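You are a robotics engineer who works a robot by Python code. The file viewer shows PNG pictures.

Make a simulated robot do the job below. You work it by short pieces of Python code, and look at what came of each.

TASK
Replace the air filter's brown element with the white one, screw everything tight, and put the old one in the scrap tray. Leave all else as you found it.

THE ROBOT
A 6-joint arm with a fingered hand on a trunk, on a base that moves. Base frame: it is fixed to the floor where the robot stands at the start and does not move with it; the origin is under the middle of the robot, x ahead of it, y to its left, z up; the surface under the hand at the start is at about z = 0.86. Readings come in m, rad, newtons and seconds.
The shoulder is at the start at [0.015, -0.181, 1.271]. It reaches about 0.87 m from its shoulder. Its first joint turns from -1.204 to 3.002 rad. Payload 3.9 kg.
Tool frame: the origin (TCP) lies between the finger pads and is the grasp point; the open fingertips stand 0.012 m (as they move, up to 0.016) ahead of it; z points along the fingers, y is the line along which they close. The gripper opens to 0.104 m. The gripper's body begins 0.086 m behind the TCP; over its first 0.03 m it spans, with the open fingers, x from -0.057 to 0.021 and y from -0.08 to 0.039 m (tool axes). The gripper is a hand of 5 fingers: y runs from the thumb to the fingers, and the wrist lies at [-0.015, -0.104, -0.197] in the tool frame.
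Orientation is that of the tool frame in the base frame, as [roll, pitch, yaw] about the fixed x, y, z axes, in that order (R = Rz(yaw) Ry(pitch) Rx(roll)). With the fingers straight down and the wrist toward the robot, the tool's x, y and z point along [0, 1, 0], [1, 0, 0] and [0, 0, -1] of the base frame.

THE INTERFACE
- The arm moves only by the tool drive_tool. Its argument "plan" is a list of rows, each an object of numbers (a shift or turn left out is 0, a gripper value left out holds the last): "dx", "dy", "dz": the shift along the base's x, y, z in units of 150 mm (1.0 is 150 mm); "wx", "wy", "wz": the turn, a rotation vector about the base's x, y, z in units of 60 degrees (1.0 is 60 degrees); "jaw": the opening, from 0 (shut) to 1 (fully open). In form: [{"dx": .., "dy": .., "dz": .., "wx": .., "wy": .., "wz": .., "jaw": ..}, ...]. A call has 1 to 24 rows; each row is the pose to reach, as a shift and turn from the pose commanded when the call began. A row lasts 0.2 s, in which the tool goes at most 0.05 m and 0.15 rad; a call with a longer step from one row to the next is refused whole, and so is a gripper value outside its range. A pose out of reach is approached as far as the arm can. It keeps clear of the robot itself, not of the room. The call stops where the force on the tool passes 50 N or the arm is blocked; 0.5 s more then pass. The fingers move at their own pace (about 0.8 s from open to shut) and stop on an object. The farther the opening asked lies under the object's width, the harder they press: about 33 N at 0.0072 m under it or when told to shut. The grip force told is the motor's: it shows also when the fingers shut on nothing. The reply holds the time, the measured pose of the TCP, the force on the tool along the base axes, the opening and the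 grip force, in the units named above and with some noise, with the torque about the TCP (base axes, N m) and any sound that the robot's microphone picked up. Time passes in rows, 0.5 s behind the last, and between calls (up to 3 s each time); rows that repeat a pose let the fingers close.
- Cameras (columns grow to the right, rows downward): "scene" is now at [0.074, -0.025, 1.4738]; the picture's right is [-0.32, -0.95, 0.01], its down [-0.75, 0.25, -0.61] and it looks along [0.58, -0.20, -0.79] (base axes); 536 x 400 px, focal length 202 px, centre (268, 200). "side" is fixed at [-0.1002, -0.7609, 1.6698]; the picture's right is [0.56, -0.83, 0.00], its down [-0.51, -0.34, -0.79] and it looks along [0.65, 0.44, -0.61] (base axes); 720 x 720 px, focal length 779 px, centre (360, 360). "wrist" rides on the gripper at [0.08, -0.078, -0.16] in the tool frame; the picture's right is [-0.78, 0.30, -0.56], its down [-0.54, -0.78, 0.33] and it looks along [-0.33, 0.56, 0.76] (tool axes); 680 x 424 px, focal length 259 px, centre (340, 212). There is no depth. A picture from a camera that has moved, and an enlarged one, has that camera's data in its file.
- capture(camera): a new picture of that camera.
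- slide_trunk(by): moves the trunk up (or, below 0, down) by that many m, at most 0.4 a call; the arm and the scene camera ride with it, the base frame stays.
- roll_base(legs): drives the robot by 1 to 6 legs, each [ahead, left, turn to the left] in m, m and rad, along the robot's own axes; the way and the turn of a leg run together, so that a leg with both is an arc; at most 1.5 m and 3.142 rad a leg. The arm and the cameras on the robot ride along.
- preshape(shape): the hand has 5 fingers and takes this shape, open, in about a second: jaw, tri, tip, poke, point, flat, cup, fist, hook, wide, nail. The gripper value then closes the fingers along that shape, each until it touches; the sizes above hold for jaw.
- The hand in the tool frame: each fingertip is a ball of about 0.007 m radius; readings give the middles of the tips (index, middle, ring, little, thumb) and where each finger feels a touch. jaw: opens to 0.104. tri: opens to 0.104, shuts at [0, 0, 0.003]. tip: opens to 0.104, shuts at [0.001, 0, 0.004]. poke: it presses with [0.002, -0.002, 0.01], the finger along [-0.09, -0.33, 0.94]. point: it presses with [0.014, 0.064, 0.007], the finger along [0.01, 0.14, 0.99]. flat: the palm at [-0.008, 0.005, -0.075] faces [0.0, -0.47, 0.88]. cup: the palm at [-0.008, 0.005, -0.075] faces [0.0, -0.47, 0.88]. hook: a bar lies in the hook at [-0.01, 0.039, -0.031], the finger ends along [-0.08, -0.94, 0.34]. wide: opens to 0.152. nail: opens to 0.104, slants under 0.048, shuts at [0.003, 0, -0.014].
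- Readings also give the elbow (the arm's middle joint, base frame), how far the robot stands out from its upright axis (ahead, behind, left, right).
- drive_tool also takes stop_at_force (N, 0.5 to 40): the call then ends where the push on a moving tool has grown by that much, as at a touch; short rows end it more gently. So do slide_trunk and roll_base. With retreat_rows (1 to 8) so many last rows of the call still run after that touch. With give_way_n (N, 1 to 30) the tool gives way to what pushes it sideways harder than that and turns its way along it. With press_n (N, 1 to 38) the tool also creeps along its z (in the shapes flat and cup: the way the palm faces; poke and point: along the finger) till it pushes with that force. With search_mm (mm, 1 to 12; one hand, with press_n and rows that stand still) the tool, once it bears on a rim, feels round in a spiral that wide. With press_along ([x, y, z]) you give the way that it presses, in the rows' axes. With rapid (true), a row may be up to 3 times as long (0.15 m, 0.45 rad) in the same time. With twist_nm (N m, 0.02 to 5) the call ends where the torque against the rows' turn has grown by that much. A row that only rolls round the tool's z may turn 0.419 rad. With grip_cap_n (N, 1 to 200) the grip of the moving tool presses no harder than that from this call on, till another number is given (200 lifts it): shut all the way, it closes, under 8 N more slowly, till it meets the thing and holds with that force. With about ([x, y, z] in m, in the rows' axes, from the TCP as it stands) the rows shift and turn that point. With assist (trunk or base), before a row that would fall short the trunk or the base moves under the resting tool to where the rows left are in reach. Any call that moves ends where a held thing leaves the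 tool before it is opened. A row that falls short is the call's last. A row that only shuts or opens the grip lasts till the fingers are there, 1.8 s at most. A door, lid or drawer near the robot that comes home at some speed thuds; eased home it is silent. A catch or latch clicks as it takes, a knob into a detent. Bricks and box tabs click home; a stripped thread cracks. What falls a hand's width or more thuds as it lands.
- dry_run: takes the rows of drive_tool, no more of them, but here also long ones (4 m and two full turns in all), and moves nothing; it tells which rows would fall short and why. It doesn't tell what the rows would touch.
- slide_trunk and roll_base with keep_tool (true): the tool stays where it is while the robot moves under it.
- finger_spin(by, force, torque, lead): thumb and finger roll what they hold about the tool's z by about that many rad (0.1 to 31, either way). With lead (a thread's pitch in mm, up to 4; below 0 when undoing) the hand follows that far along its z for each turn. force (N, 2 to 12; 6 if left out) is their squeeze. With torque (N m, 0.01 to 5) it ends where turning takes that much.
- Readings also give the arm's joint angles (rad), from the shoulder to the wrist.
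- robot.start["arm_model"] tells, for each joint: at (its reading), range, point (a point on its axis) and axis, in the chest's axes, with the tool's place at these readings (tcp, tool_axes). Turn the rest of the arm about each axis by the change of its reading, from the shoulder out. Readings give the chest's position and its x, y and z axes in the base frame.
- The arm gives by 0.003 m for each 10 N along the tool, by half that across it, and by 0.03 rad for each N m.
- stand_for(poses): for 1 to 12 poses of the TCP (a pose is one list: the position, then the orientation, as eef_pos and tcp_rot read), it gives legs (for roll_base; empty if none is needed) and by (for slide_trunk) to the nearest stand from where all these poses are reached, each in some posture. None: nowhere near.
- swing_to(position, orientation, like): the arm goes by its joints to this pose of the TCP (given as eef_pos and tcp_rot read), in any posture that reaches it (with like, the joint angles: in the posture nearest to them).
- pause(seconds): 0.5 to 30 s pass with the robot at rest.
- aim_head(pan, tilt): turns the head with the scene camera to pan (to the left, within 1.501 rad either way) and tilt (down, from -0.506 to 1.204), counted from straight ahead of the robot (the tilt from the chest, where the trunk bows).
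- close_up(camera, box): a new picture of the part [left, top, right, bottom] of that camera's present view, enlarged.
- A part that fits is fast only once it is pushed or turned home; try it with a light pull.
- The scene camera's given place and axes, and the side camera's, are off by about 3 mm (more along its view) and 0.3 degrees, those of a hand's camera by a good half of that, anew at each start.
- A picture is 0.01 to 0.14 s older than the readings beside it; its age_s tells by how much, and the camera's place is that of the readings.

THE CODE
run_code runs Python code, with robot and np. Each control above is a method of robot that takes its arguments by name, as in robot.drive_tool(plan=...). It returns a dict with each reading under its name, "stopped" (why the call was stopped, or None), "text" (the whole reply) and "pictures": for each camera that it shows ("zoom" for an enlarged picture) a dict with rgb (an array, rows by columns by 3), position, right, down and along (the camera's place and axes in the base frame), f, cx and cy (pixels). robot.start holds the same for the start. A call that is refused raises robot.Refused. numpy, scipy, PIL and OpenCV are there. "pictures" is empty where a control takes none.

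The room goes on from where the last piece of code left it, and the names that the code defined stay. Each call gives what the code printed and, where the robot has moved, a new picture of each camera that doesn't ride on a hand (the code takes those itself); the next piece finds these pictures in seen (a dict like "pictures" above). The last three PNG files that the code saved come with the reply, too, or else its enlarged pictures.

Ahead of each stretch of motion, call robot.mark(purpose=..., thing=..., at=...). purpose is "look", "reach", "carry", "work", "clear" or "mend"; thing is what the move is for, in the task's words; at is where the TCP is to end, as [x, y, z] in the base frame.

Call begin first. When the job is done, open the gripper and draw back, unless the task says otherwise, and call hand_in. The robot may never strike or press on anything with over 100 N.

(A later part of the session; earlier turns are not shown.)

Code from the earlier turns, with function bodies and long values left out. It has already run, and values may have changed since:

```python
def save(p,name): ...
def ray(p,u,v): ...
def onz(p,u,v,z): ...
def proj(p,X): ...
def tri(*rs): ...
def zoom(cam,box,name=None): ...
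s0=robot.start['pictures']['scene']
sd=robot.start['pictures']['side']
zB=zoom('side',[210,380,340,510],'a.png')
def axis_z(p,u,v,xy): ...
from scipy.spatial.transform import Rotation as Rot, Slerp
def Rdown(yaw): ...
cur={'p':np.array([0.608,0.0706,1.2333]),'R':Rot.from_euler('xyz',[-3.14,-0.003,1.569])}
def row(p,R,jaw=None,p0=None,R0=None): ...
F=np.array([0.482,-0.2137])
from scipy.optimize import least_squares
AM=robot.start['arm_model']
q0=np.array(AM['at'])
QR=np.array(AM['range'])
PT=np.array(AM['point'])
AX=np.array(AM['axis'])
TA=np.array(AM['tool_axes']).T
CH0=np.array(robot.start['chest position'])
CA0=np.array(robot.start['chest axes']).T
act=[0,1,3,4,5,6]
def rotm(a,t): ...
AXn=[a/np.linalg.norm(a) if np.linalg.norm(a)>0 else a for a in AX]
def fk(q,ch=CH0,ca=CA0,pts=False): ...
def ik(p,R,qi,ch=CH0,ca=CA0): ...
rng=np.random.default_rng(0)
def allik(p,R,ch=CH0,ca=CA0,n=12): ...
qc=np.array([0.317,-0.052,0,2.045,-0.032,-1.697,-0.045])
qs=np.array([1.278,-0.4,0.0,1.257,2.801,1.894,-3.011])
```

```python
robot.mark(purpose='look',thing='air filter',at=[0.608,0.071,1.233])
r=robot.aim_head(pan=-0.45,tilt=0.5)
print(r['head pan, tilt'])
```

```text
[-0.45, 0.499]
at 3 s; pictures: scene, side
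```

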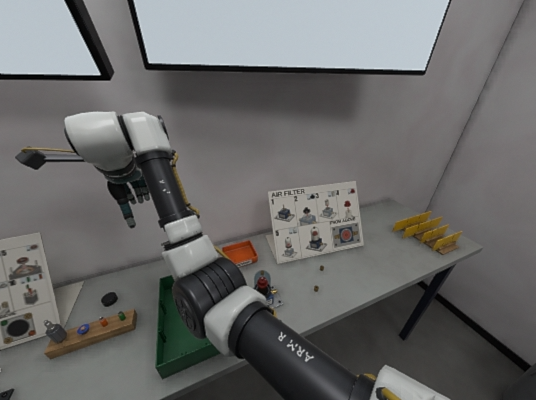

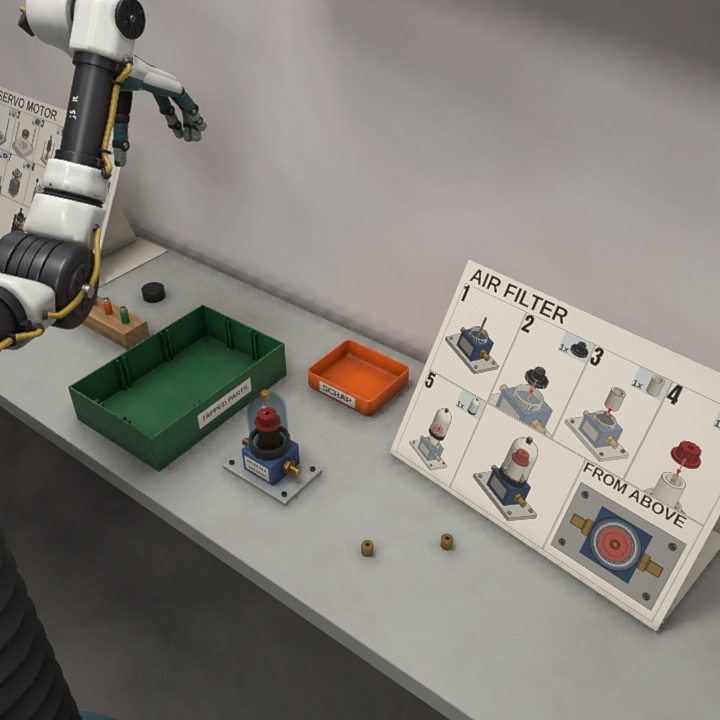

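```python
s2=seen['scene']
print(tri(ray(s2,316,289),ray(sd,367,548)))
zS=zoom('scene',[225,255,315,322],'a.png')
for uv in [(145,69),(425,74),(110,79)]:
    o,d=ray(s2,*uv); print([o+d*(x-o[0])/d[0] for x in (0.7,0.8)])
HP=np.array([[0.024,0.074,0.011],[-0.058,0.074,0.011],[0,-0.068,0.011],[0.09,-0.085,-0.16],[0,0,0]])
def legstat(qa,qb,show=False):
    a=fk(qa)[0];b=fk(qb)[0];off=0;mx=-9;mz=-9;mn=9;L=0;pl=a
    for s in np.linspace(0,1,21):
        p,R=fk(qa+(qb-qa)*s)
        t=np.clip((p-a)@(b-a)/((b-a)@(b-a)),0,1);off=max(off,np.linalg.norm(p-a-t*(b-a)))
        H=p+HP@R.T;mx=max(mx,H[:,0].max());mz=max(mz,H[:,2].max());mn=min(mn,H[:,2].min());L+=np.linalg.norm(p-pl);pl=p
        if show and round(s*20)%2==0: print(round(s,2),p,R[:,2])
    return np.array([off,mx,mz,mn,L])
qe,e=ik(np.array([*F,1.05]),Rdown(1.57),qc)
best=[]
for k in range(1500):
    qm=np.array([rng.uniform(-0.1,0.8),rng.uniform(-0.38,0.2),0,rng.uniform(1.4,2.3),rng.uniform(0.5,2.8),rng.uniform(-0.8,1.0),0]);qm[6]=-qm[4]+rng.uniform(-.3,.1)
    if qm[6]<-2.95: continue
    p,R=fk(qm)
    if p[0]>0.68 or p[2]>1.3 or p[2]<1.08: continue
    A=legstat(qs,qm);B=legstat(qm,qe)
    if max(A[0],B[0])<0.17 and max(A[1],B[1])<0.755 and min(A[3],B[3])>1.025: best.append((A[4]+B[4],qm,A,B))
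best.sort(key=lambda t:t[0])
for b in best[:6]: print(b, fk(b[1])[0])
```

```text
(array([ 0.435, -0.408,  0.868]), [0.0011908984905025894, 0.0011908984905025933])
[array([ 0.7  , -0.026,  1.535]), array([ 0.8  , -0.024,  1.54 ])]
[array([ 0.7  , -1.072,  1.551]), array([ 0.8  , -1.24 ,  1.558])]
[array([0.7  , 0.047, 1.514]), array([0.8  , 0.061, 1.516])]
(np.float64(0.793864938749145), array([ 0.324, -0.268,  0.   ,  1.796,  0.544,  0.494, -0.449]), array([0.108, 0.753, 1.395, 1.135, 0.447]), array([0.106, 0.696, 1.291, 1.034, 0.347])) [ 0.593 -0.212  1.208]
(np.float64(0.8062871066092434), array([ 0.178, -0.342,  0.   ,  1.895,  0.892,  0.558, -1.143]), array([0.105, 0.748, 1.395, 1.055, 0.427]), array([0.138, 0.68 , 1.242, 1.028, 0.379])) [ 0.567 -0.232  1.118]
(np.float64(0.8198517967272838), array([ 0.615, -0.348,  0.   ,  1.49 ,  0.584,  0.747, -0.726]), array([0.09 , 0.753, 1.395, 1.149, 0.394]), array([0.103, 0.731, 1.354, 1.039, 0.425])) [ 0.649 -0.188  1.263]
(np.float64(0.8344983578543994), array([ 0.417, -0.328,  0.   ,  2.048,  2.681,  0.499, -2.742]), array([0.076, 0.747, 1.395, 1.164, 0.224]), array([0.117, 0.649, 1.431, 1.038, 0.61 ])) [ 0.614 -0.072  1.251]
(np.float64(0.8459918395700898), array([ 0.389, -0.345,  0.   ,  2.003,  2.622,  0.702, -2.642]), array([0.062, 0.742, 1.395, 1.113, 0.21 ]), array([0.163, 0.674, 1.403, 1.037, 0.636])) [ 0.627 -0.069  1.17 ]
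(np.float64(0.8513873055864092), array([ 0.165, -0.374,  0.   ,  2.174,  1.745,  0.413, -1.812]), array([0.106, 0.751, 1.395, 1.111, 0.363]), array([0.143, 0.65 , 1.337, 1.033, 0.488])) [ 0.563 -0.183  1.177]
at 3 s; pictures: a.png
```

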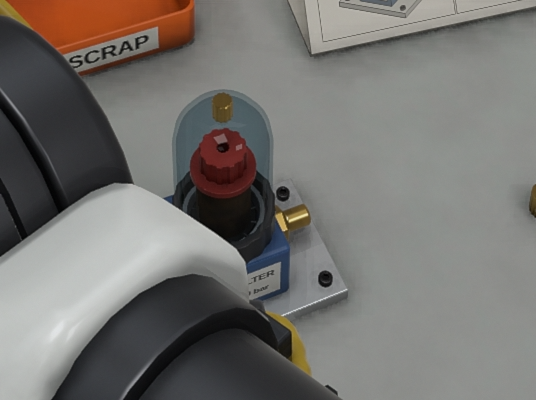

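```python
import time; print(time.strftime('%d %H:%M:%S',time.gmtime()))
np.set_printoptions(precision=4,suppress=True,linewidth=150)
print('knob',tri(ray(zS,222,99),ray(zB,304,68)))
print('nut',tri(ray(zS,223,148),ray(zB,315,183)))
print('screw',tri(ray(zS,325,277),ray(zB,411,626)),tri(ray(zS,283,191),ray(zB,568,486)))
last={}
def upd(r,show=True):
    global last
    last=r
    cur['p']=np.array(r['eef_pos']);cur['R']=Rot.from_euler('xyz',r['tcp_rot'])
    if show: print('t',r['clock'],'stop',r['stopped'],'p',r['eef_pos'],'rot',r['tcp_rot'],'F',r['ft_force'],'T',r['torque'],'open',r['opening'],'grip',r['grasp_force'],'q',r['joint angles'])
    extra=[l for l in r['text'].split('\n') if not any(l.startswith(k) for k in ('clock','eef_pos','tcp_rot','ft_force','torque:','opening','grasp_force','shape','fingertips:','joint angles','elbow','trunk travel','robot x','stands out','chest ','head pan'))]
    if extra and show: print('   ',' | '.join(extra))
    return r
qm=np.array([0.30,-0.27,0,1.85,0.544,0.494,-0.449])
print(legstat(qs,qm),legstat(qm,qe))
pm,Rm=fk(qm)
robot.mark(purpose='reach',thing='air filter bowl',at=[0.482,-0.214,0.96])
r=upd(robot.swing_to(position=pm.tolist(),orientation=Rot.from_matrix(Rm).as_euler('xyz').tolist(),like=qm.tolist()))
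if r['stopped'] is None:
    r=upd(robot.swing_to(position=[0.482,-0.2137,1.05],orientation=[np.pi,0,np.pi/2],like=qe.tolist()))
print(r['text'])
```

```text
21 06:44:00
knob (array([ 0.479, -0.216,  1.007]), [0.000735180787070797, 0.0007351807870708383])
nut (array([ 0.4786, -0.216 ,  0.9704]), [0.0011157807382753218, 0.0011157807382753354])
screw (array([ 0.4461, -0.2642,  0.8724]), [0.0010021799880048099, 0.0010021799880047628]) (array([ 0.5059, -0.2679,  0.8729]), [0.0009835752027638467, 0.0009835752027636778])
[0.117  0.7516 1.3955 1.1366 0.4574] [0.1137 0.6889 1.2999 1.0346 0.3537]
Traceback (most recent call last):
  File "code13", line 20, in <module>
    r=upd(robot.swing_to(position=pm.tolist(),orientation=Rot.from_matrix(Rm).as_euler('xyz').tolist(),like=qm.tolist()))
          ~~~~~~~~~~~~~~^^^^^^^^^^^^^^^^^^^^^^^^^^^^^^^^^^^^^^^^^^^^^^^^^^^^^^^^^^^^^^^^^^^^^^^^^^^^^^^^^^^^^^^^^^^^^^^^
Refused: it found no way there; nothing moved
at 3 s; pictures: scene, side
```

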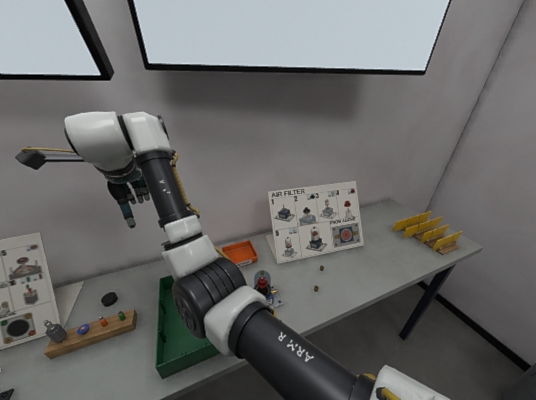

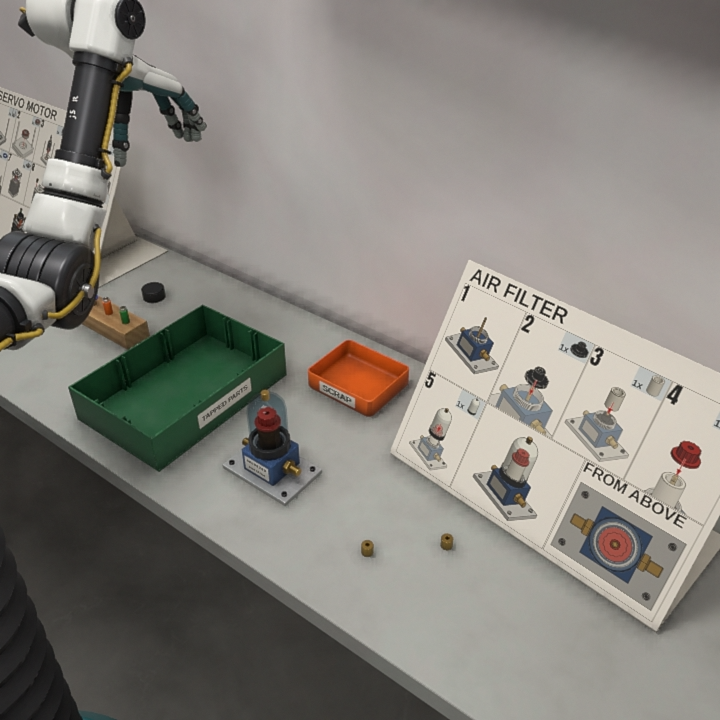

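```python
legstat(qs,qm,True)
def legstat2(qa,qb):
    a=fk(qa)[0];b=fk(qb)[0]
    zs=[fk(qa+(qb-qa)*s)[0][2] for s in np.linspace(0,1,15)]
    return min(a[2],b[2])-min(zs)
best=[]
for k in range(2500):
    qm=np.array([rng.uniform(0.0,0.8),rng.uniform(-0.33,0.1),0,rng.uniform(1.4,2.2),rng.uniform(0.0,2.7),rng.uniform(-0.9,0.9),0]);qm[6]=-qm[4]+rng.uniform(-.3,.1)
    if qm[6]<-2.9 or abs(qm[5])<0.25: continue
    p,R=fk(qm)
    if p[0]>0.68 or p[2]>1.3 or p[2]<1.08: continue
    A=legstat(qs,qm);B=legstat(qm,qe)
    if max(A[0],B[0])<0.16 and max(A[1],B[1])<0.76 and min(A[3],B[3])>1.025:
        s=max(legstat2(qs,qm),legstat2(qm,qe))
        if s<0.025: best.append((A[4]+B[4],qm,A,B,s))
best.sort(key=lambda t:t[0])
for b in best[:8]: print(b, fk(b[1])[0])
```

```text
0.0 [0.6041 0.0714 1.2349] [-0.0035  0.0028 -1.    ]
0.1 [0.6477 0.0237 1.2078] [ 0.1489  0.0271 -0.9885]
0.2 [ 0.6781 -0.0344  1.1884] [ 0.333  -0.0277 -0.9426]
0.3 [ 0.6929 -0.0962  1.1789] [ 0.5095 -0.1511 -0.8471]
0.4 [ 0.6925 -0.1542  1.1794] [ 0.6502 -0.3081 -0.6945]
0.5 [ 0.6796 -0.2015  1.1886] [ 0.7448 -0.4523 -0.4908]
0.6 [ 0.6591 -0.2333  1.2029] [ 0.8007 -0.5408 -0.2578]
0.7 [ 0.6356 -0.2481  1.2174] [ 0.8356 -0.5486 -0.0303]
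0.8 [ 0.6131 -0.2474  1.227 ] [ 0.8667 -0.4748  0.1531]
0.9 [ 0.5938 -0.2355  1.2276] [ 0.9034 -0.3405  0.2608]
1.0 [ 0.5777 -0.2183  1.2167] [ 0.9436 -0.1805  0.2777]
(np.float64(0.7538536113700818), array([ 0.2418, -0.2819,  0.    ,  1.7747,  0.0869,  0.3877, -0.3455]), array([0.1005, 0.7501, 1.3955, 1.0792, 0.4886]), array([0.0766, 0.6856, 1.2504, 1.0269, 0.2653]), np.float64(8.233066953300394e-05)) [ 0.5886 -0.1833  1.1734]
(np.float64(0.7588853070580885), array([ 0.3957, -0.2745,  0.    ,  1.6598,  0.1939,  0.3627, -0.3131]), array([0.0813, 0.7567, 1.3955, 1.1166, 0.4616]), array([0.0702, 0.7098, 1.2812, 1.0333, 0.2973]), np.float64(0.012433475594801902)) [ 0.6336 -0.1676  1.203 ]
(np.float64(0.7752198366489982), array([ 0.3979, -0.2774,  0.    ,  1.6368,  0.5605,  0.6058, -0.786 ]), array([0.0852, 0.7528, 1.3955, 1.1045, 0.4198]), array([0.0972, 0.7126, 1.2724, 1.0339, 0.3554]), np.float64(0.019898544976878485)) [ 0.6231 -0.2143  1.1827]
(np.float64(0.7825195443893687), array([ 0.3232, -0.1482,  0.    ,  1.6576,  0.0535,  0.3715, -0.1772]), array([0.1002, 0.7548, 1.3955, 1.0739, 0.5222]), array([0.0641, 0.701 , 1.2458, 1.0283, 0.2603]), np.float64(0.0)) [ 0.6218 -0.196   1.1697]
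(np.float64(0.7897207667954872), array([ 0.2311, -0.2924,  0.    ,  1.7578,  0.3308,  0.6129, -0.4314]), array([0.1134, 0.7442, 1.3955, 1.085 , 0.4742]), array([0.103 , 0.6901, 1.2519, 1.0286, 0.3155]), np.float64(0.022289677574740763)) [ 0.5675 -0.2111  1.1699]
(np.float64(0.7928908324221341), array([ 0.1807, -0.3168,  0.    ,  1.8196,  0.3174,  0.5926, -0.3646]), array([0.1224, 0.7427, 1.3955, 1.0892, 0.4801]), array([0.1093, 0.6822, 1.2502, 1.0273, 0.3128]), np.float64(0.022832970999278945)) [ 0.5504 -0.2104  1.1686]
(np.float64(0.8012113052192718), array([ 0.4027, -0.0956,  0.    ,  1.6354,  0.3836,  0.4408, -0.5052]), array([0.0816, 0.7595, 1.3955, 1.0924, 0.4886]), array([0.0839, 0.714 , 1.2717, 1.0334, 0.3126]), np.float64(0.01555748681019642)) [ 0.6359 -0.236   1.1948]
(np.float64(0.8018396079925421), array([ 0.0768, -0.1493,  0.    ,  2.1108,  0.8777,  0.2594, -0.9208]), array([0.1338, 0.7563, 1.3955, 1.0926, 0.4909]), array([0.117 , 0.6576, 1.2498, 1.0258, 0.3109]), np.float64(0.004707250268052077)) [ 0.5409 -0.2322  1.1656]
at 3 s; pictures: none, as the robot has not moved
```

```python
def camclear(q):
    p,R,P=fk(q,pts=True)
    c=p+R@np.array([0.08,-0.078,-0.16]); a=P[3];b=P[4]
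    # forearm axis: through joint-5 point along its axis
    t=np.clip((c-a)@(b-a)/((b-a)@(b-a)),0,1)
    return np.linalg.norm(c-a-t*(b-a))
qm=np.array([0.30,-0.27,0,1.85,0.544,0.494,-0.449])
for qa,qb in ((qs,qm),(qm,qe),(qs,qe)):
    print(np.array([camclear(qa+(qb-qa)*s) for s in np.linspace(0,1,11)]))
qm2=np.array([0.417,-0.328,0,2.048,2.681,0.499,-2.742])
for qa,qb in ((qs,qm2),(qm2,qe)):
    print(np.array([camclear(qa+(qb-qa)*s) for s in np.linspace(0,1,11)]),legstat2(qa,qb))
for q7 in (-3,-2.2,-1.5,-0.8,0,0.8,1.5):
    print(q7,np.array([camclear(np.array([0.3,0,0,2,0,q6,q7])) for q6 in (-2,-1.5,-1,0,1,1.5,2)]))
```

```text
[0.1055 0.1055 0.1055 0.1054 0.1054 0.1054 0.1054 0.1054 0.1054 0.1054 0.1054]
[0.1054 0.1054 0.1054 0.1054 0.1054 0.105  0.1037 0.1018 0.0993 0.0964 0.0933]
[0.1055 0.1055 0.1054 0.1054 0.1054 0.1054 0.1053 0.0976 0.0884 0.0882 0.0933]
[0.1055 0.1055 0.1055 0.1055 0.1055 0.1055 0.1055 0.1055 0.1055 0.1055 0.1055] 0.023226708995283563
[0.1055 0.1055 0.1054 0.1054 0.1054 0.1002 0.0891 0.0799 0.0792 0.0857 0.0933] -2.220446049250313e-16
-3 [0.1055 0.1055 0.1055 0.1055 0.1055 0.1055 0.1055]
-2.2 [0.0805 0.091  0.1033 0.1054 0.1054 0.1054 0.1054]
-1.5 [0.0251 0.0564 0.0903 0.1054 0.1054 0.1054 0.1054]
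-0.8 [0.0411 0.0668 0.0924 0.1054 0.1054 0.1054 0.1054]
0 [0.0946 0.1023 0.1053 0.1054 0.1054 0.1029 0.0957]
0.8 [0.1055 0.1055 0.1055 0.1055 0.0929 0.0682 0.0435]
1.5 [0.1055 0.1055 0.1055 0.1055 0.09   0.0555 0.0226]
at 3 s; pictures: none, as the robot has not moved
```

```python
qm=np.array([0.33,-0.05,0,1.68,0.05,0.36,-0.15])
print(legstat(qs,qm),legstat(qm,qe),legstat2(qs,qm),legstat2(qm,qe))
pm,Rm=fk(qm);print(pm)
robot.mark(purpose='reach',thing='air filter bowl',at=[0.482,-0.214,0.96])
r=upd(robot.swing_to(position=pm.tolist(),orientation=Rot.from_matrix(Rm).as_euler('xyz').tolist(),like=qm.tolist()))
if r['stopped'] is None:
    r=upd(robot.swing_to(position=[0.481,-0.2145,1.05],orientation=[np.pi,0,np.pi/2],like=qe.tolist()))
print(r['text'])
```

```text
[0.0983 0.7561 1.3955 1.079  0.5526] [0.0693 0.6975 1.2611 1.0307 0.2675] 0.003445064535732012 0.0
[ 0.6179 -0.2225  1.1855]
Traceback (most recent call last):
  File "code16", line 6, in <module>
    r=upd(robot.swing_to(position=pm.tolist(),orientation=Rot.from_matrix(Rm).as_euler('xyz').tolist(),like=qm.tolist()))
          ~~~~~~~~~~~~~~^^^^^^^^^^^^^^^^^^^^^^^^^^^^^^^^^^^^^^^^^^^^^^^^^^^^^^^^^^^^^^^^^^^^^^^^^^^^^^^^^^^^^^^^^^^^^^^^
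Refused: it found no way there; nothing moved
at 3 s; pictures: scene, side
```

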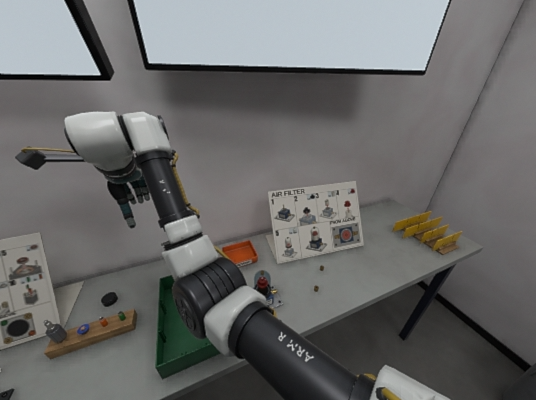

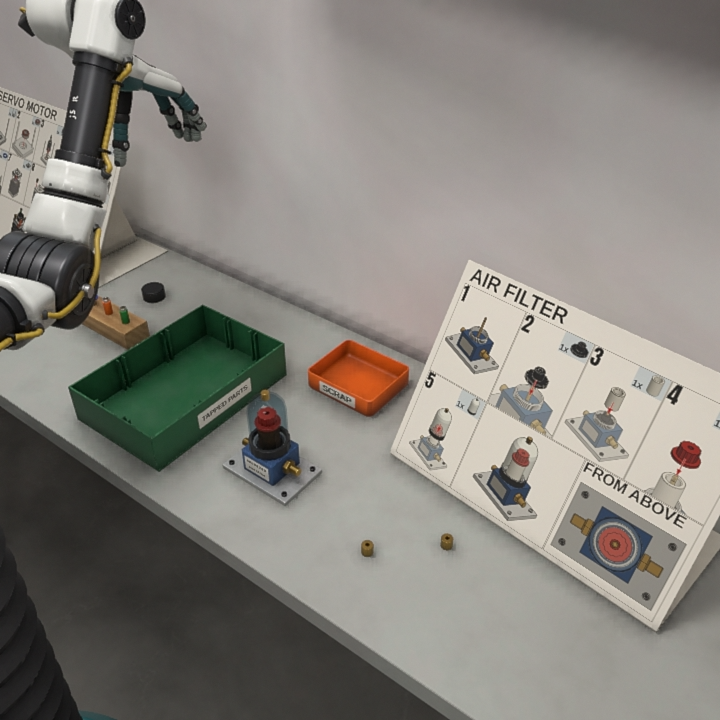

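```python
from scipy.interpolate import PchipInterpolator
def jpath_rows(qlist,ts,maxd=0.046,maxa=0.14,off=np.zeros(3),ch=CH0,ca=CA0):
    f=PchipInterpolator(ts,np.array(qlist),axis=0)
    S=np.linspace(ts[0],ts[-1],600);PP=[fk(f(s),ch,ca) for s in S]
    c=[0]
    for i in range(1,len(S)):
        c.append(c[-1]+max(np.linalg.norm(PP[i][0]-PP[i-1][0])/maxd,Rot.from_matrix(PP[i][1]@PP[i-1][1].T).magnitude()/maxa,np.abs(f(S[i])-f(S[i-1])).max()/0.25))
    n=int(np.ceil(c[-1]));ss=np.interp(np.linspace(0,c[-1],n+1)[1:],c,S)
    return [(fk(f(s),ch,ca)[0]+off,Rot.from_matrix(fk(f(s),ch,ca)[1]),f(s)) for s in ss]
qs2=qs.copy()
qm=np.array([0.40,-0.07,0,1.72,0.0,0.40,-0.10])
qa=np.array([0.75,-0.2,0,1.6,1.6,1.0,-1.75])
path=jpath_rows([qs2,qa,qm,qe],[0,0.5,1,1.8],off=np.array([0.003,-0.0005,-0.001]))
print(len(path))
for p,R,q in path: print(p,(p+HP@R.as_matrix().T)[:,0].max().round(3),q)
idx=np.unique(np.round(np.linspace(0,len(path)-1,24)).astype(int))
print(robot.dry_run(plan=[row(path[i][0],path[i][1]) for i in idx])['text'])
```

```text
36
[0.6279 0.0512 1.2243] 0.705 [ 1.2379 -0.3847  0.      1.2865  2.7344  1.8263 -2.9401]
[0.6469 0.0292 1.2157] 0.725 [ 1.198  -0.3695  0.      1.3158  2.6651  1.7589 -2.8667]
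[0.6639 0.005  1.2081] 0.742 [ 1.1583 -0.3544  0.      1.3447  2.5931  1.6919 -2.7904]
[ 0.6785 -0.0212  1.2017] 0.755 [ 1.1186 -0.3393  0.      1.3732  2.5178  1.6249 -2.7109]
[ 0.6905 -0.049   1.1966] 0.764 [ 1.079  -0.3243  0.      1.4014  2.439   1.5579 -2.6279]
[ 0.6998 -0.078   1.1931] 0.769 [ 1.0392 -0.3092  0.      1.4292  2.3563  1.4908 -2.5408]
[ 0.7061 -0.1078  1.1913] 0.77 [ 0.9994 -0.2941  0.      1.4565  2.2691  1.4233 -2.4492]
[ 0.7094 -0.1379  1.1914] 0.766 [ 0.9592 -0.2789  0.      1.4831  2.1769  1.3554 -2.3525]
[ 0.7096 -0.1675  1.1936] 0.758 [ 0.9188 -0.2636  0.      1.5089  2.0789  1.287  -2.2499]
[ 0.7068 -0.1959  1.1978] 0.747 [ 0.8781 -0.2482  0.      1.5338  1.9744  1.2178 -2.1407]
[ 0.7011 -0.2223  1.204 ] 0.733 [ 0.8369 -0.2326  0.      1.5573  1.8624  1.1479 -2.0236]
[ 0.693  -0.2457  1.2121] 0.716 [ 0.7953 -0.217   0.      1.5791  1.7417  1.0772 -1.8977]
[ 0.683  -0.2652  1.2217] 0.7 [ 0.7534 -0.2013  0.      1.5986  1.611   1.0058 -1.7614]
[ 0.6708 -0.2807  1.2319] 0.695 [ 0.7116 -0.1857  0.      1.6145  1.4656  0.9403 -1.6102]
[ 0.6565 -0.292   1.2424] 0.687 [ 0.6703 -0.1702  0.      1.6273  1.3046  0.8852 -1.4429]
[ 0.6415 -0.2976  1.2532] 0.677 [ 0.6293 -0.155   0.      1.6381  1.1324  0.8361 -1.2643]
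[ 0.6272 -0.2967  1.2633] 0.666 [ 0.5887 -0.1399  0.      1.6477  0.9524  0.7902 -1.0779]
[ 0.6146 -0.2891  1.2716] 0.656 [ 0.5488 -0.1251  0.      1.6567  0.7677  0.7451 -0.8868]
[ 0.6048 -0.2758  1.2766] 0.647 [ 0.51   -0.1107  0.      1.6655  0.581   0.6983 -0.6938]
[ 0.5985 -0.2582  1.2771] 0.64 [ 0.4725 -0.0968  0.      1.6751  0.3946  0.6462 -0.5016]
[ 0.5963 -0.2386  1.2722] 0.635 [ 0.4373 -0.0838  0.      1.6866  0.2124  0.5818 -0.3144]
[ 0.6    -0.2211  1.2615] 0.634 [ 0.4078 -0.0729  0.      1.7037  0.0511  0.4875 -0.1501]
[ 0.6137 -0.215   1.2484] 0.64 [ 0.4    -0.07    0.      1.7327 -0.0079  0.3321 -0.094 ]
[ 0.6276 -0.2134  1.2329] 0.645 [ 0.4005 -0.07    0.      1.763  -0.0236  0.1629 -0.0819]
[ 0.6382 -0.2129  1.215 ] 0.654 [ 0.4022 -0.07    0.      1.7922 -0.0356 -0.0064 -0.0728]
[ 0.6449 -0.213   1.1953] 0.67 [ 0.4052 -0.0701  0.      1.8209 -0.0451 -0.1764 -0.0655]
[ 0.6477 -0.2136  1.1748] 0.682 [ 0.4099 -0.0702  0.      1.8492 -0.0529 -0.3478 -0.0596]
[ 0.6462 -0.2144  1.154 ] 0.69 [ 0.4162 -0.0703  0.      1.8774 -0.0592 -0.5206 -0.0548]
[ 0.6404 -0.2153  1.1335] 0.692 [ 0.4243 -0.0704  0.      1.9057 -0.0644 -0.6953 -0.0509]
[ 0.6302 -0.216   1.114 ] 0.689 [ 0.4342 -0.0706  0.      1.934  -0.0686 -0.8718 -0.0478]
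[ 0.6156 -0.2166  1.0962] 0.68 [ 0.4461 -0.0708  0.      1.9624 -0.0719 -1.0505 -0.0452]
[ 0.5969 -0.2169  1.0804] 0.666 [ 0.4601 -0.071   0.      1.9911 -0.0746 -1.2315 -0.0432]
[ 0.5742 -0.2168  1.0674] 0.647 [ 0.4763 -0.0713  0.      2.0201 -0.0765 -1.4149 -0.0418]
[ 0.5478 -0.2163  1.0575] 0.622 [ 0.4948 -0.0716  0.      2.0494 -0.0779 -1.6009 -0.0407]
[ 0.5179 -0.2154  1.0513] 0.593 [ 0.5156 -0.072   0.      2.0791 -0.0787 -1.7897 -0.0402]
[ 0.485  -0.2142  1.049 ] 0.559 [ 0.5391 -0.0724  0.      2.1091 -0.0789 -1.9815 -0.04  ]
every row is in reach
fingertips at the last pose, as now bent (base frame): [[0.541, -0.207, 1.047], [0.542, -0.224, 1.046], [0.542, -0.241, 1.05], [0.54, -0.256, 1.069], [0.424, -0.213, 1.048]]
at 3 s; pictures: scene, side
```

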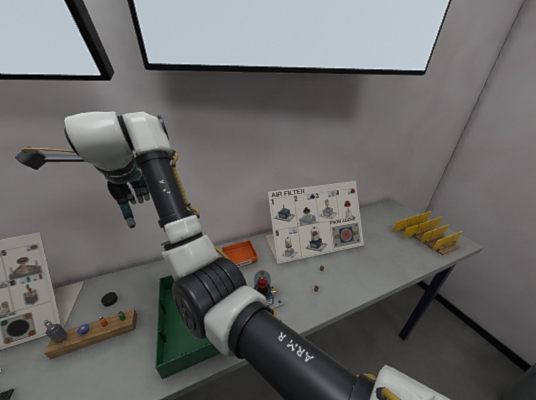

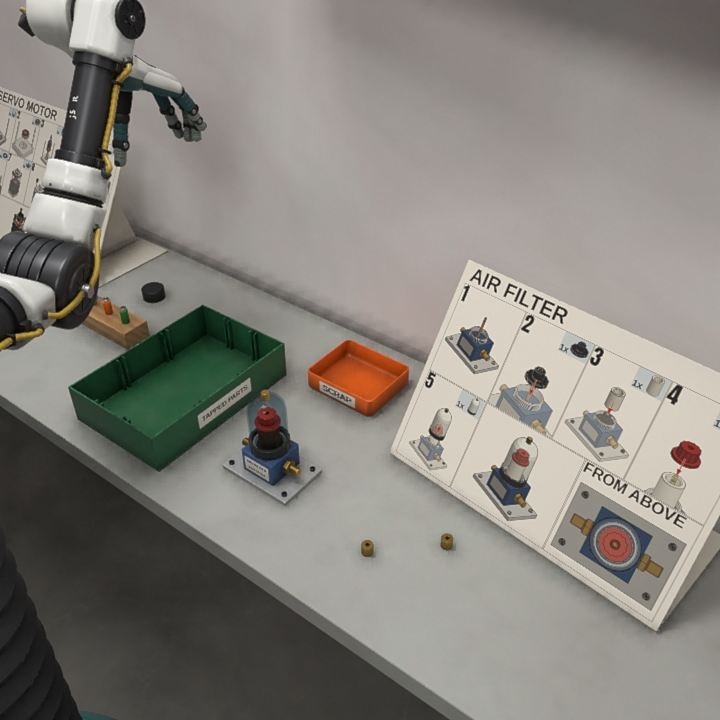

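```python
qa=np.array([0.70,-0.2,0,1.70,1.6,0.95,-1.75]); qm=np.array([0.40,-0.07,0,1.76,0.0,0.35,-0.10])
path=jpath_rows([qs2,qa,qm,qe],[0,0.5,1,1.8],off=np.array([0.001,-0.0005,-0.001]))
print(len(path),max((p+HP@R.as_matrix().T)[:,0].max() for p,R,q in path))
path[-1]=(np.array([0.481,-0.2145,1.05]),Rdown(np.pi/2),qe)
idx=np.unique(np.round(np.linspace(0,len(path)-1,24)).astype(int))
d=robot.dry_run(plan=[row(path[i][0],path[i][1]) for i in idx])['text'];print(d)
cmd={'p':cur['p'].copy(),'R':cur['R']}
def drive(poses,show=True,**kw):
    plan=[row(x[0],x[1],x[2] if len(x)>2 else None,cmd['p'],cmd['R']) for x in poses]
    r=upd(robot.drive_tool(plan=plan,**kw),show)
    if r['stopped'] is None and not any(k in kw for k in('press_n','give_way_n')):
        cmd['p']=np.array(poses[-1][0],float);cmd['R']=poses[-1][1]
    else:
        cmd['p']=cur['p'].copy();cmd['R']=cur['R']
    return r
if d.startswith('every'):
    robot.mark(purpose='reach',thing='air filter bowl',at=[0.481,-0.2145,0.96])
    k=[i for i,(p,R,q) in enumerate(path) if q[5]>0.4][-1]+1
    k=min(k,24);print(k,path[k-1][2])
    r=drive([x[:2] for x in path[:k]])
    if r['stopped'] is None and abs(r['joint angles'][4]-path[k-1][2][4])<0.4:
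        r=drive([x[:2] for x in path[k:]])
    print(r['text'])
```

```text
36 0.7618076848870344
every row is in reach
fingertips at the last pose, as now bent (base frame): [[0.537, -0.208, 1.048], [0.538, -0.225, 1.047], [0.538, -0.242, 1.051], [0.536, -0.257, 1.07], [0.42, -0.214, 1.049]]
22 [ 0.4057 -0.0726  0.      1.7514  0.047   0.4331 -0.146 ]
t 8.3 stop None p [0.592, -0.2201, 1.2715] rot [1.223, -0.03, 1.498] F [0.6, 0.7, -0.2] T [0.01, 0.01, -0.01] open 0.1037 grip 0.0 q [0.401, -0.084, 0.0, 1.759, 0.035, 0.429, -0.143]
    joints allow a turn about the tool's z of: [0.349, -2.967]
t 12.2 stop None p [0.4793, -0.215, 1.0494] rot [-3.141, -0.001, 1.573] F [1.0, 0.2, -0.5] T [-0.04, 0.01, 0.0] open 0.1037 grip 0.0 q [0.536, -0.079, 0.0, 2.128, -0.086, -1.993, -0.047]
    joints allow a turn about the tool's z of: [0.349, -1.047]
clock: 12.2
eef_pos: [0.4793, -0.215, 1.0494]
tcp_rot: [-3.141, -0.001, 1.573]
ft_force: [1.0, 0.2, -0.5]
torque: [-0.04, 0.01, 0.0]
opening: 0.1037
grasp_force: 0.0
shape: jaw
fingertips: [[0.0058, 0.0579, 0.003], [-0.0112, 0.0584, 0.0043], [-0.0281, 0.0592, -0.0001], [-0.0429, 0.0562, -0.0192], [0.0001, -0.0594, 0.0023]]
joint angles: [0.536, -0.079, 0.0, 2.128, -0.086, -1.993, -0.047]
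elbow: [0.2048, -0.1558, 0.9963]
joints allow a turn about the tool's z of: [0.349, -1.047]
trunk travel left (down, up): [-0.374, 0.083]
robot x, y, heading: [0.0005, 0.0, 0.003]
stands out: [0.555, 0.312, 0.284, 0.293]
chest position: [-0.0242, -0.002, 1.271]
chest axes: [[0.9998, 0.0, -0.0205], [0.0, 1.0, 0.0019], [0.0205, -0.0019, 0.9998]]
head pan, tilt: [-0.45, 0.499]
at 12 s; pictures: scene, side
```

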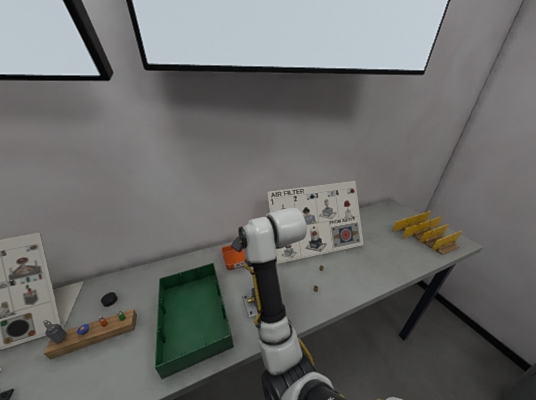

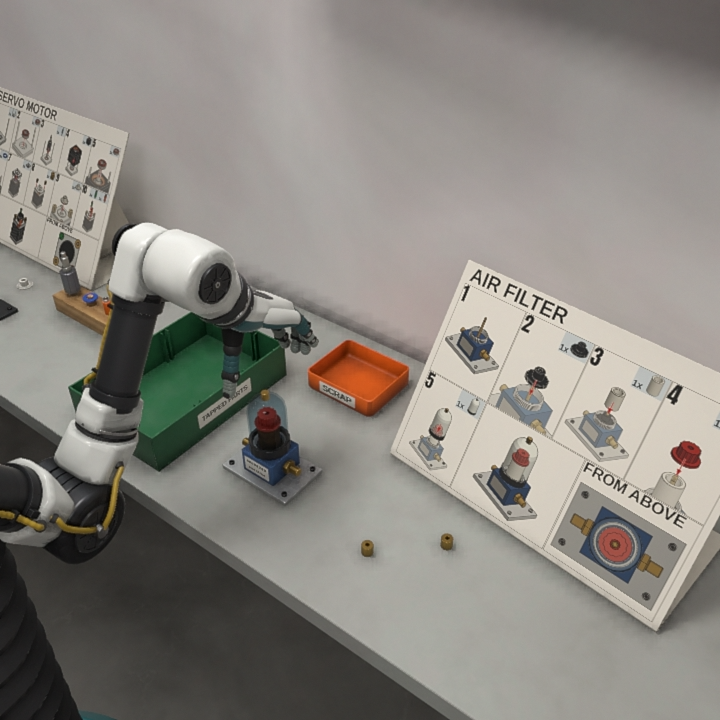

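```python
r=upd(robot.preshape(shape='tip')); print(r['fingertips'])
w1=robot.capture(camera='wrist')['pictures']['wrist']; save(w1,'a.png')
uv=proj(w1,[0.481,-0.2145,0.94]);print(uv)
def zbox(cam,p,X,half,name=None):
    H,W=p['rgb'].shape[:2]
    u,v=proj(p,X); hw=half*W/min(W,H); hh=half*H/min(W,H)
    u=np.clip(u,hw,W-hw);v=np.clip(v,hh,H-hh)
    return zoom(cam,[u-hw,v-hh,u+hw,v+hh],name)
zW1=zbox('wrist',w1,[0.481,-0.2145,0.94],70,'b.png')
zH=zbox('side',sd,[0.481,-0.2145,1.03],80,'c.png')
```

```text
t 13.1 stop None p [0.4792, -0.2153, 1.0492] rot [-3.141, -0.001, 1.573] F [0.1, -0.4, 0.0] T [0.01, 0.03, 0.0] open 0.1036 grip 0.0 q [0.534, -0.079, 0.0, 2.128, -0.086, -1.993, -0.049]
[[0.002, 0.0582, 0.0024], [-0.009, -0.0028, -0.0422], [-0.0255, -0.0083, -0.0488], [-0.0373, -0.0087, -0.0559], [0.0001, -0.0594, 0.0023]]
[279.1118 276.3419]
at 13 s; pictures: scene, side, a.png, b.png, c.png
```

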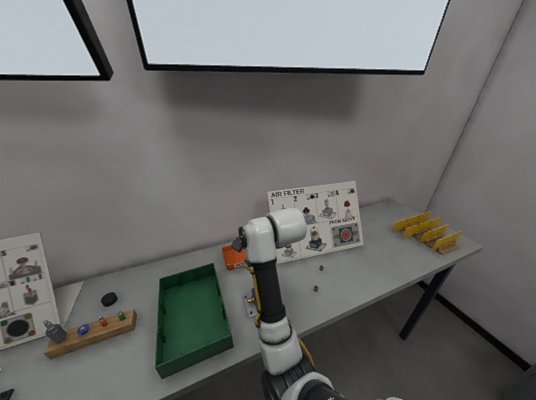

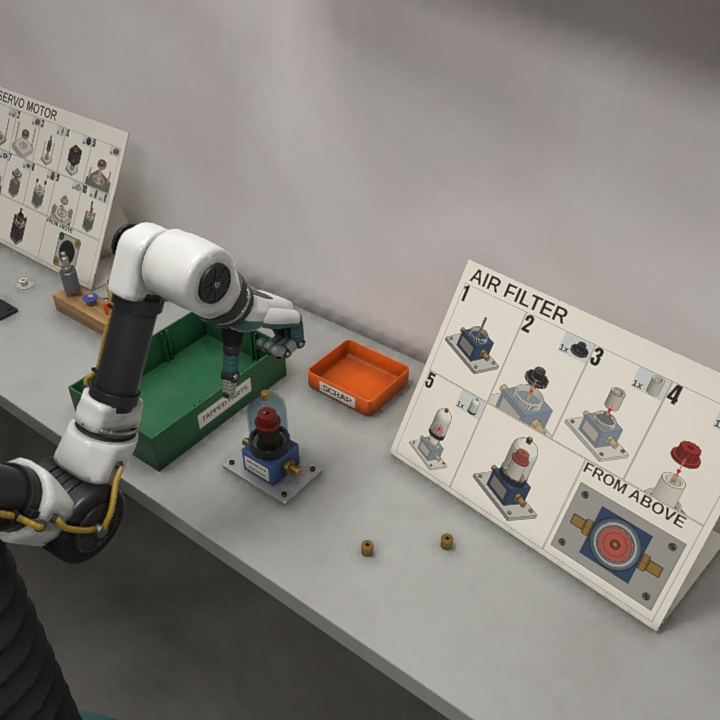

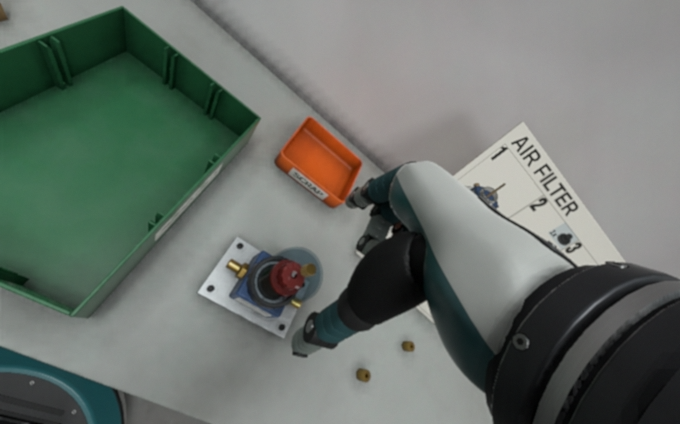

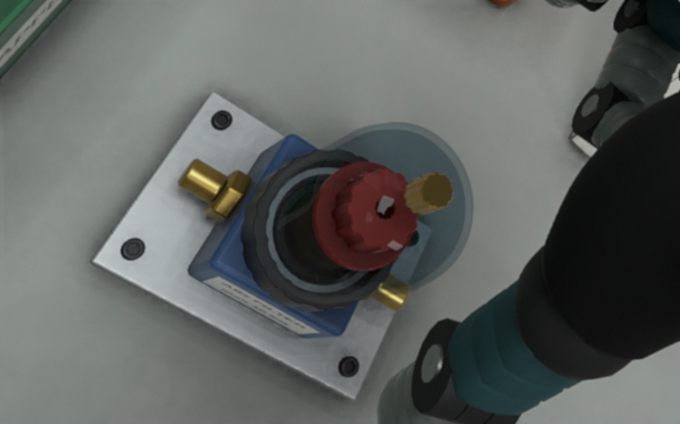

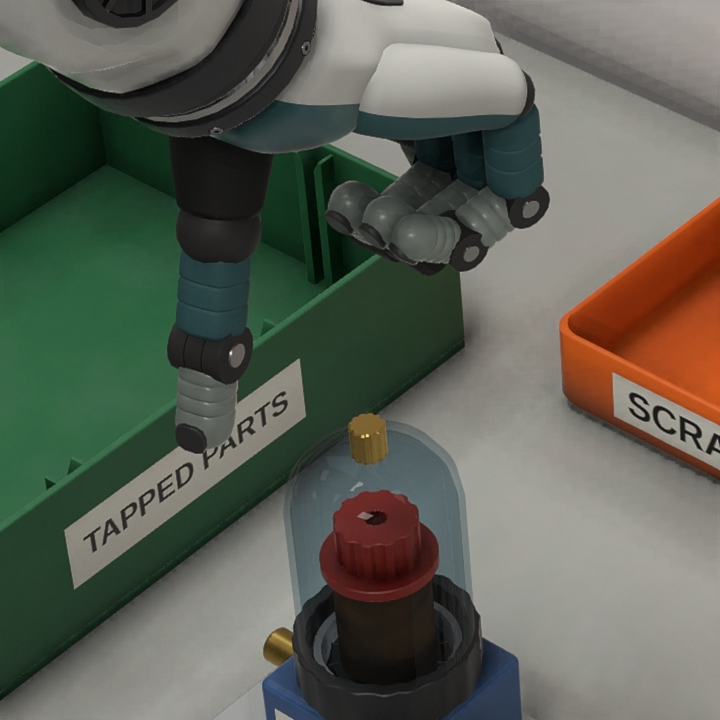

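```python
print('knob',tri(ray(zW1,436,190),ray(zB,304,68)),tri(ray(zW1,436,190),ray(zS,222,99)),tri(ray(zW1,436,190),ray(zS,222,99),ray(zB,304,68)))
print('nut',tri(ray(zW1,384,208),ray(zB,315,183)),tri(ray(zW1,384,208),ray(zS,223,148)))
print('screw FR',tri(ray(zW1,349,366),ray(zB,411,626)),tri(ray(zW1,349,366),ray(zS,325,277)))
print('screw FL',tri(ray(zW1,134,249),ray(zB,120,449)))
for z in (0.868,0.870,0.872):
    a=onz(zW1,349,366,z);b=onz(zW1,223,120,z);c=onz(zW1,134,249,z);print(z,(a+b)/2,np.linalg.norm(a-c),np.linalg.norm(b-c))
a=onz(zB,411,626,0.87);b=onz(zB,120,449,0.87);c=onz(zB,568,486,0.87);print(np.linalg.norm(a-b),np.linalg.norm(a-c))
for z in (1.003,1.005,1.007): print(onz(zW1,436,190,z))
# thumb tip in the side picture
th=cur['p']+cur['R'].apply([0.0001,-0.0594,0.0023]);print(proj(zH,th),proj(w1,th),proj(w1,cur['p']+cur['R'].apply([0.002,0.0582,0.0024])))
r=upd(robot.preshape(shape='tri')); print(r['fingertips'])
zH2=zbox('side',sd,[0.481,-0.2145,1.03],80,'c.png')
w2=robot.capture(camera='wrist')['pictures']['wrist']
zW2=zbox('wrist',w2,cur['p'],110,'b.png')
```

```text
knob (array([ 0.4784, -0.2171,  1.0089]), [2.276948165784224e-06, 2.2769481661036927e-06]) (array([ 0.4791, -0.2171,  1.0064]), [0.0010187825269131435, 0.0010187825269130702]) (array([ 0.4785, -0.2166,  1.0079]), [0.0009041595682408273, 0.0012369708995180527, 0.0005542810708288413])
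nut (array([ 0.4785, -0.2174,  0.9727]), [0.0003277985186636151, 0.00032779851866343156]) (array([ 0.4809, -0.2186,  0.9658]), [0.0012673072518923614, 0.0012673072518923447])
screw FR (array([ 0.4468, -0.2649,  0.8737]), [0.00038303725987258485, 0.00038303725987250977]) (array([ 0.4478, -0.2665,  0.8677]), [0.0008937514619593114, 0.0008937514619594619])
screw FL (array([ 0.4515, -0.1666,  0.8761]), [0.0010886523717688497, 0.0010886523717688376])
0.868 [ 0.4808 -0.2195  0.868 ] 0.09954234144487802 0.060140516543569486
0.87 [ 0.4804 -0.219   0.87  ] 0.09895731446018874 0.059787060672023454
0.872 [ 0.4799 -0.2185  0.872 ] 0.09837228747549948 0.059433604800477366
0.10102324532854542 0.06048603525755774
[ 0.4807 -0.2195  1.003 ]
[ 0.4799 -0.2187  1.005 ]
[ 0.4791 -0.2179  1.007 ]
[214.5972 429.4904] [303.1423 342.8665] [352.212  198.5937]
t 14.0 stop None p [0.4793, -0.2152, 1.0492] rot [-3.141, -0.001, 1.573] F [-0.5, 0.3, -0.3] T [0.01, 0.02, 0.02] open 0.0983 grip 0.1 q [0.534, -0.079, 0.0, 2.128, -0.084, -1.993, -0.047]
[[0.0084, 0.0598, 0.0026], [-0.009, 0.0515, 0.0031], [-0.025, -0.0086, -0.0553], [-0.036, -0.0089, -0.0607], [-0.0002, -0.0598, 0.002]]
at 14 s; pictures: scene, side, c.png, b.png
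```

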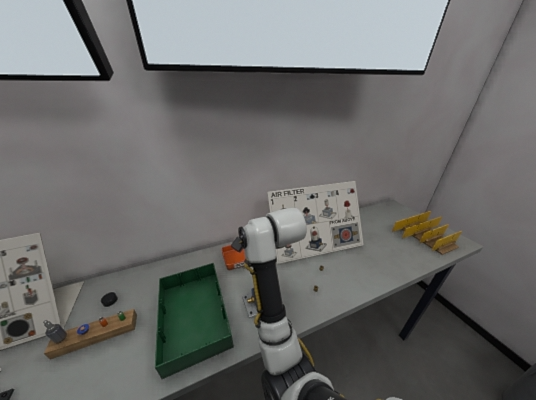

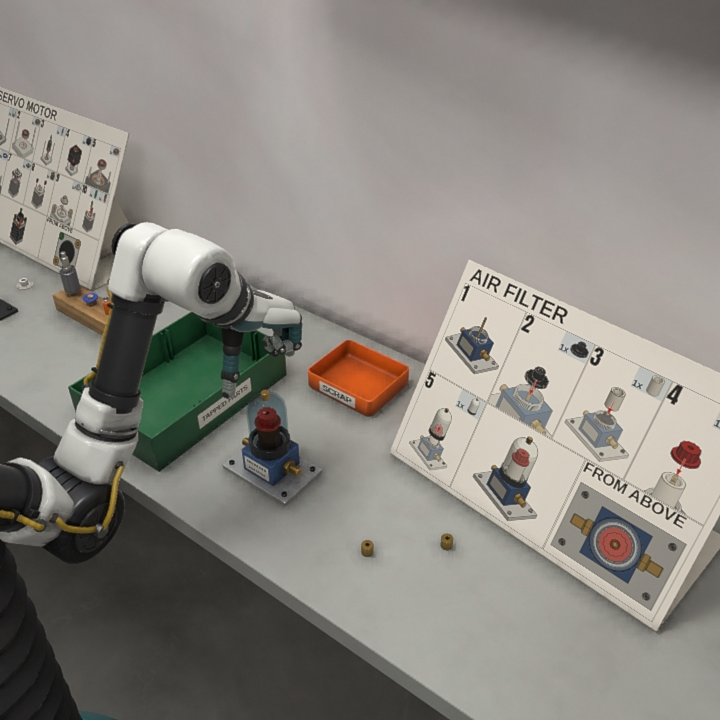

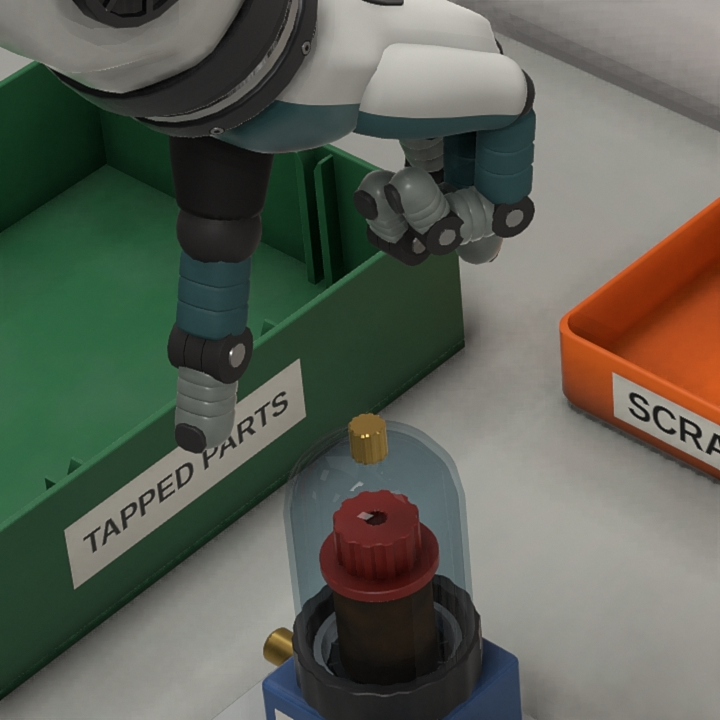

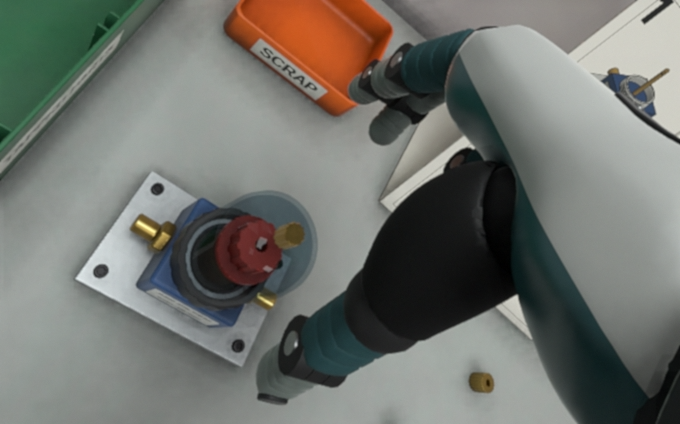

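```python
F=np.array([0.4795,-0.2178])
def dry(poses):
    return robot.dry_run(plan=[row(x[0],x[1],None,cmd['p'],cmd['R']) for x in poses])['text'].split('\n')[0]
for sgn in (-1,1):
    ys=[np.pi/2+sgn*a for a in np.arange(0,1.7,0.1)]
    print(np.round(ys,2)); print(dry([([*F,0.96],Rdown(y)) for y in ys]))
```

```text
[ 1.57  1.47  1.37  1.27  1.17  1.07  0.97  0.87  0.77  0.67  0.57  0.47  0.37  0.27  0.17  0.07 -0.03]
would fall short: row 4, 5, 6, 7, 8, 9, 10, 11, 12, 13, 14, 15, 16, 17 (row 4: the arm would meet the robot's body; short by 0.0 m and 0.052 rad; no clear posture reaches the last pose from here; it does with the base 0.0 m ahead and 0.1 to the left; it does with the tool turned by [0.0, -0.262, 0.0] rad about the base axes; with assist the robot looks for a place from which the rows are in reach)
[1.57 1.67 1.77 1.87 1.97 2.07 2.17 2.27 2.37 2.47 2.57 2.67 2.77 2.87 2.97 3.07 3.17]
would fall short: row 17 (row 17: joint 5 at its end (1 is at the shoulder); short by 0.002 m and 0.122 rad; another posture of the arm reaches the last pose; with assist the robot looks for a place from which the rows are in reach)
at 14 s; pictures: scene, side
```

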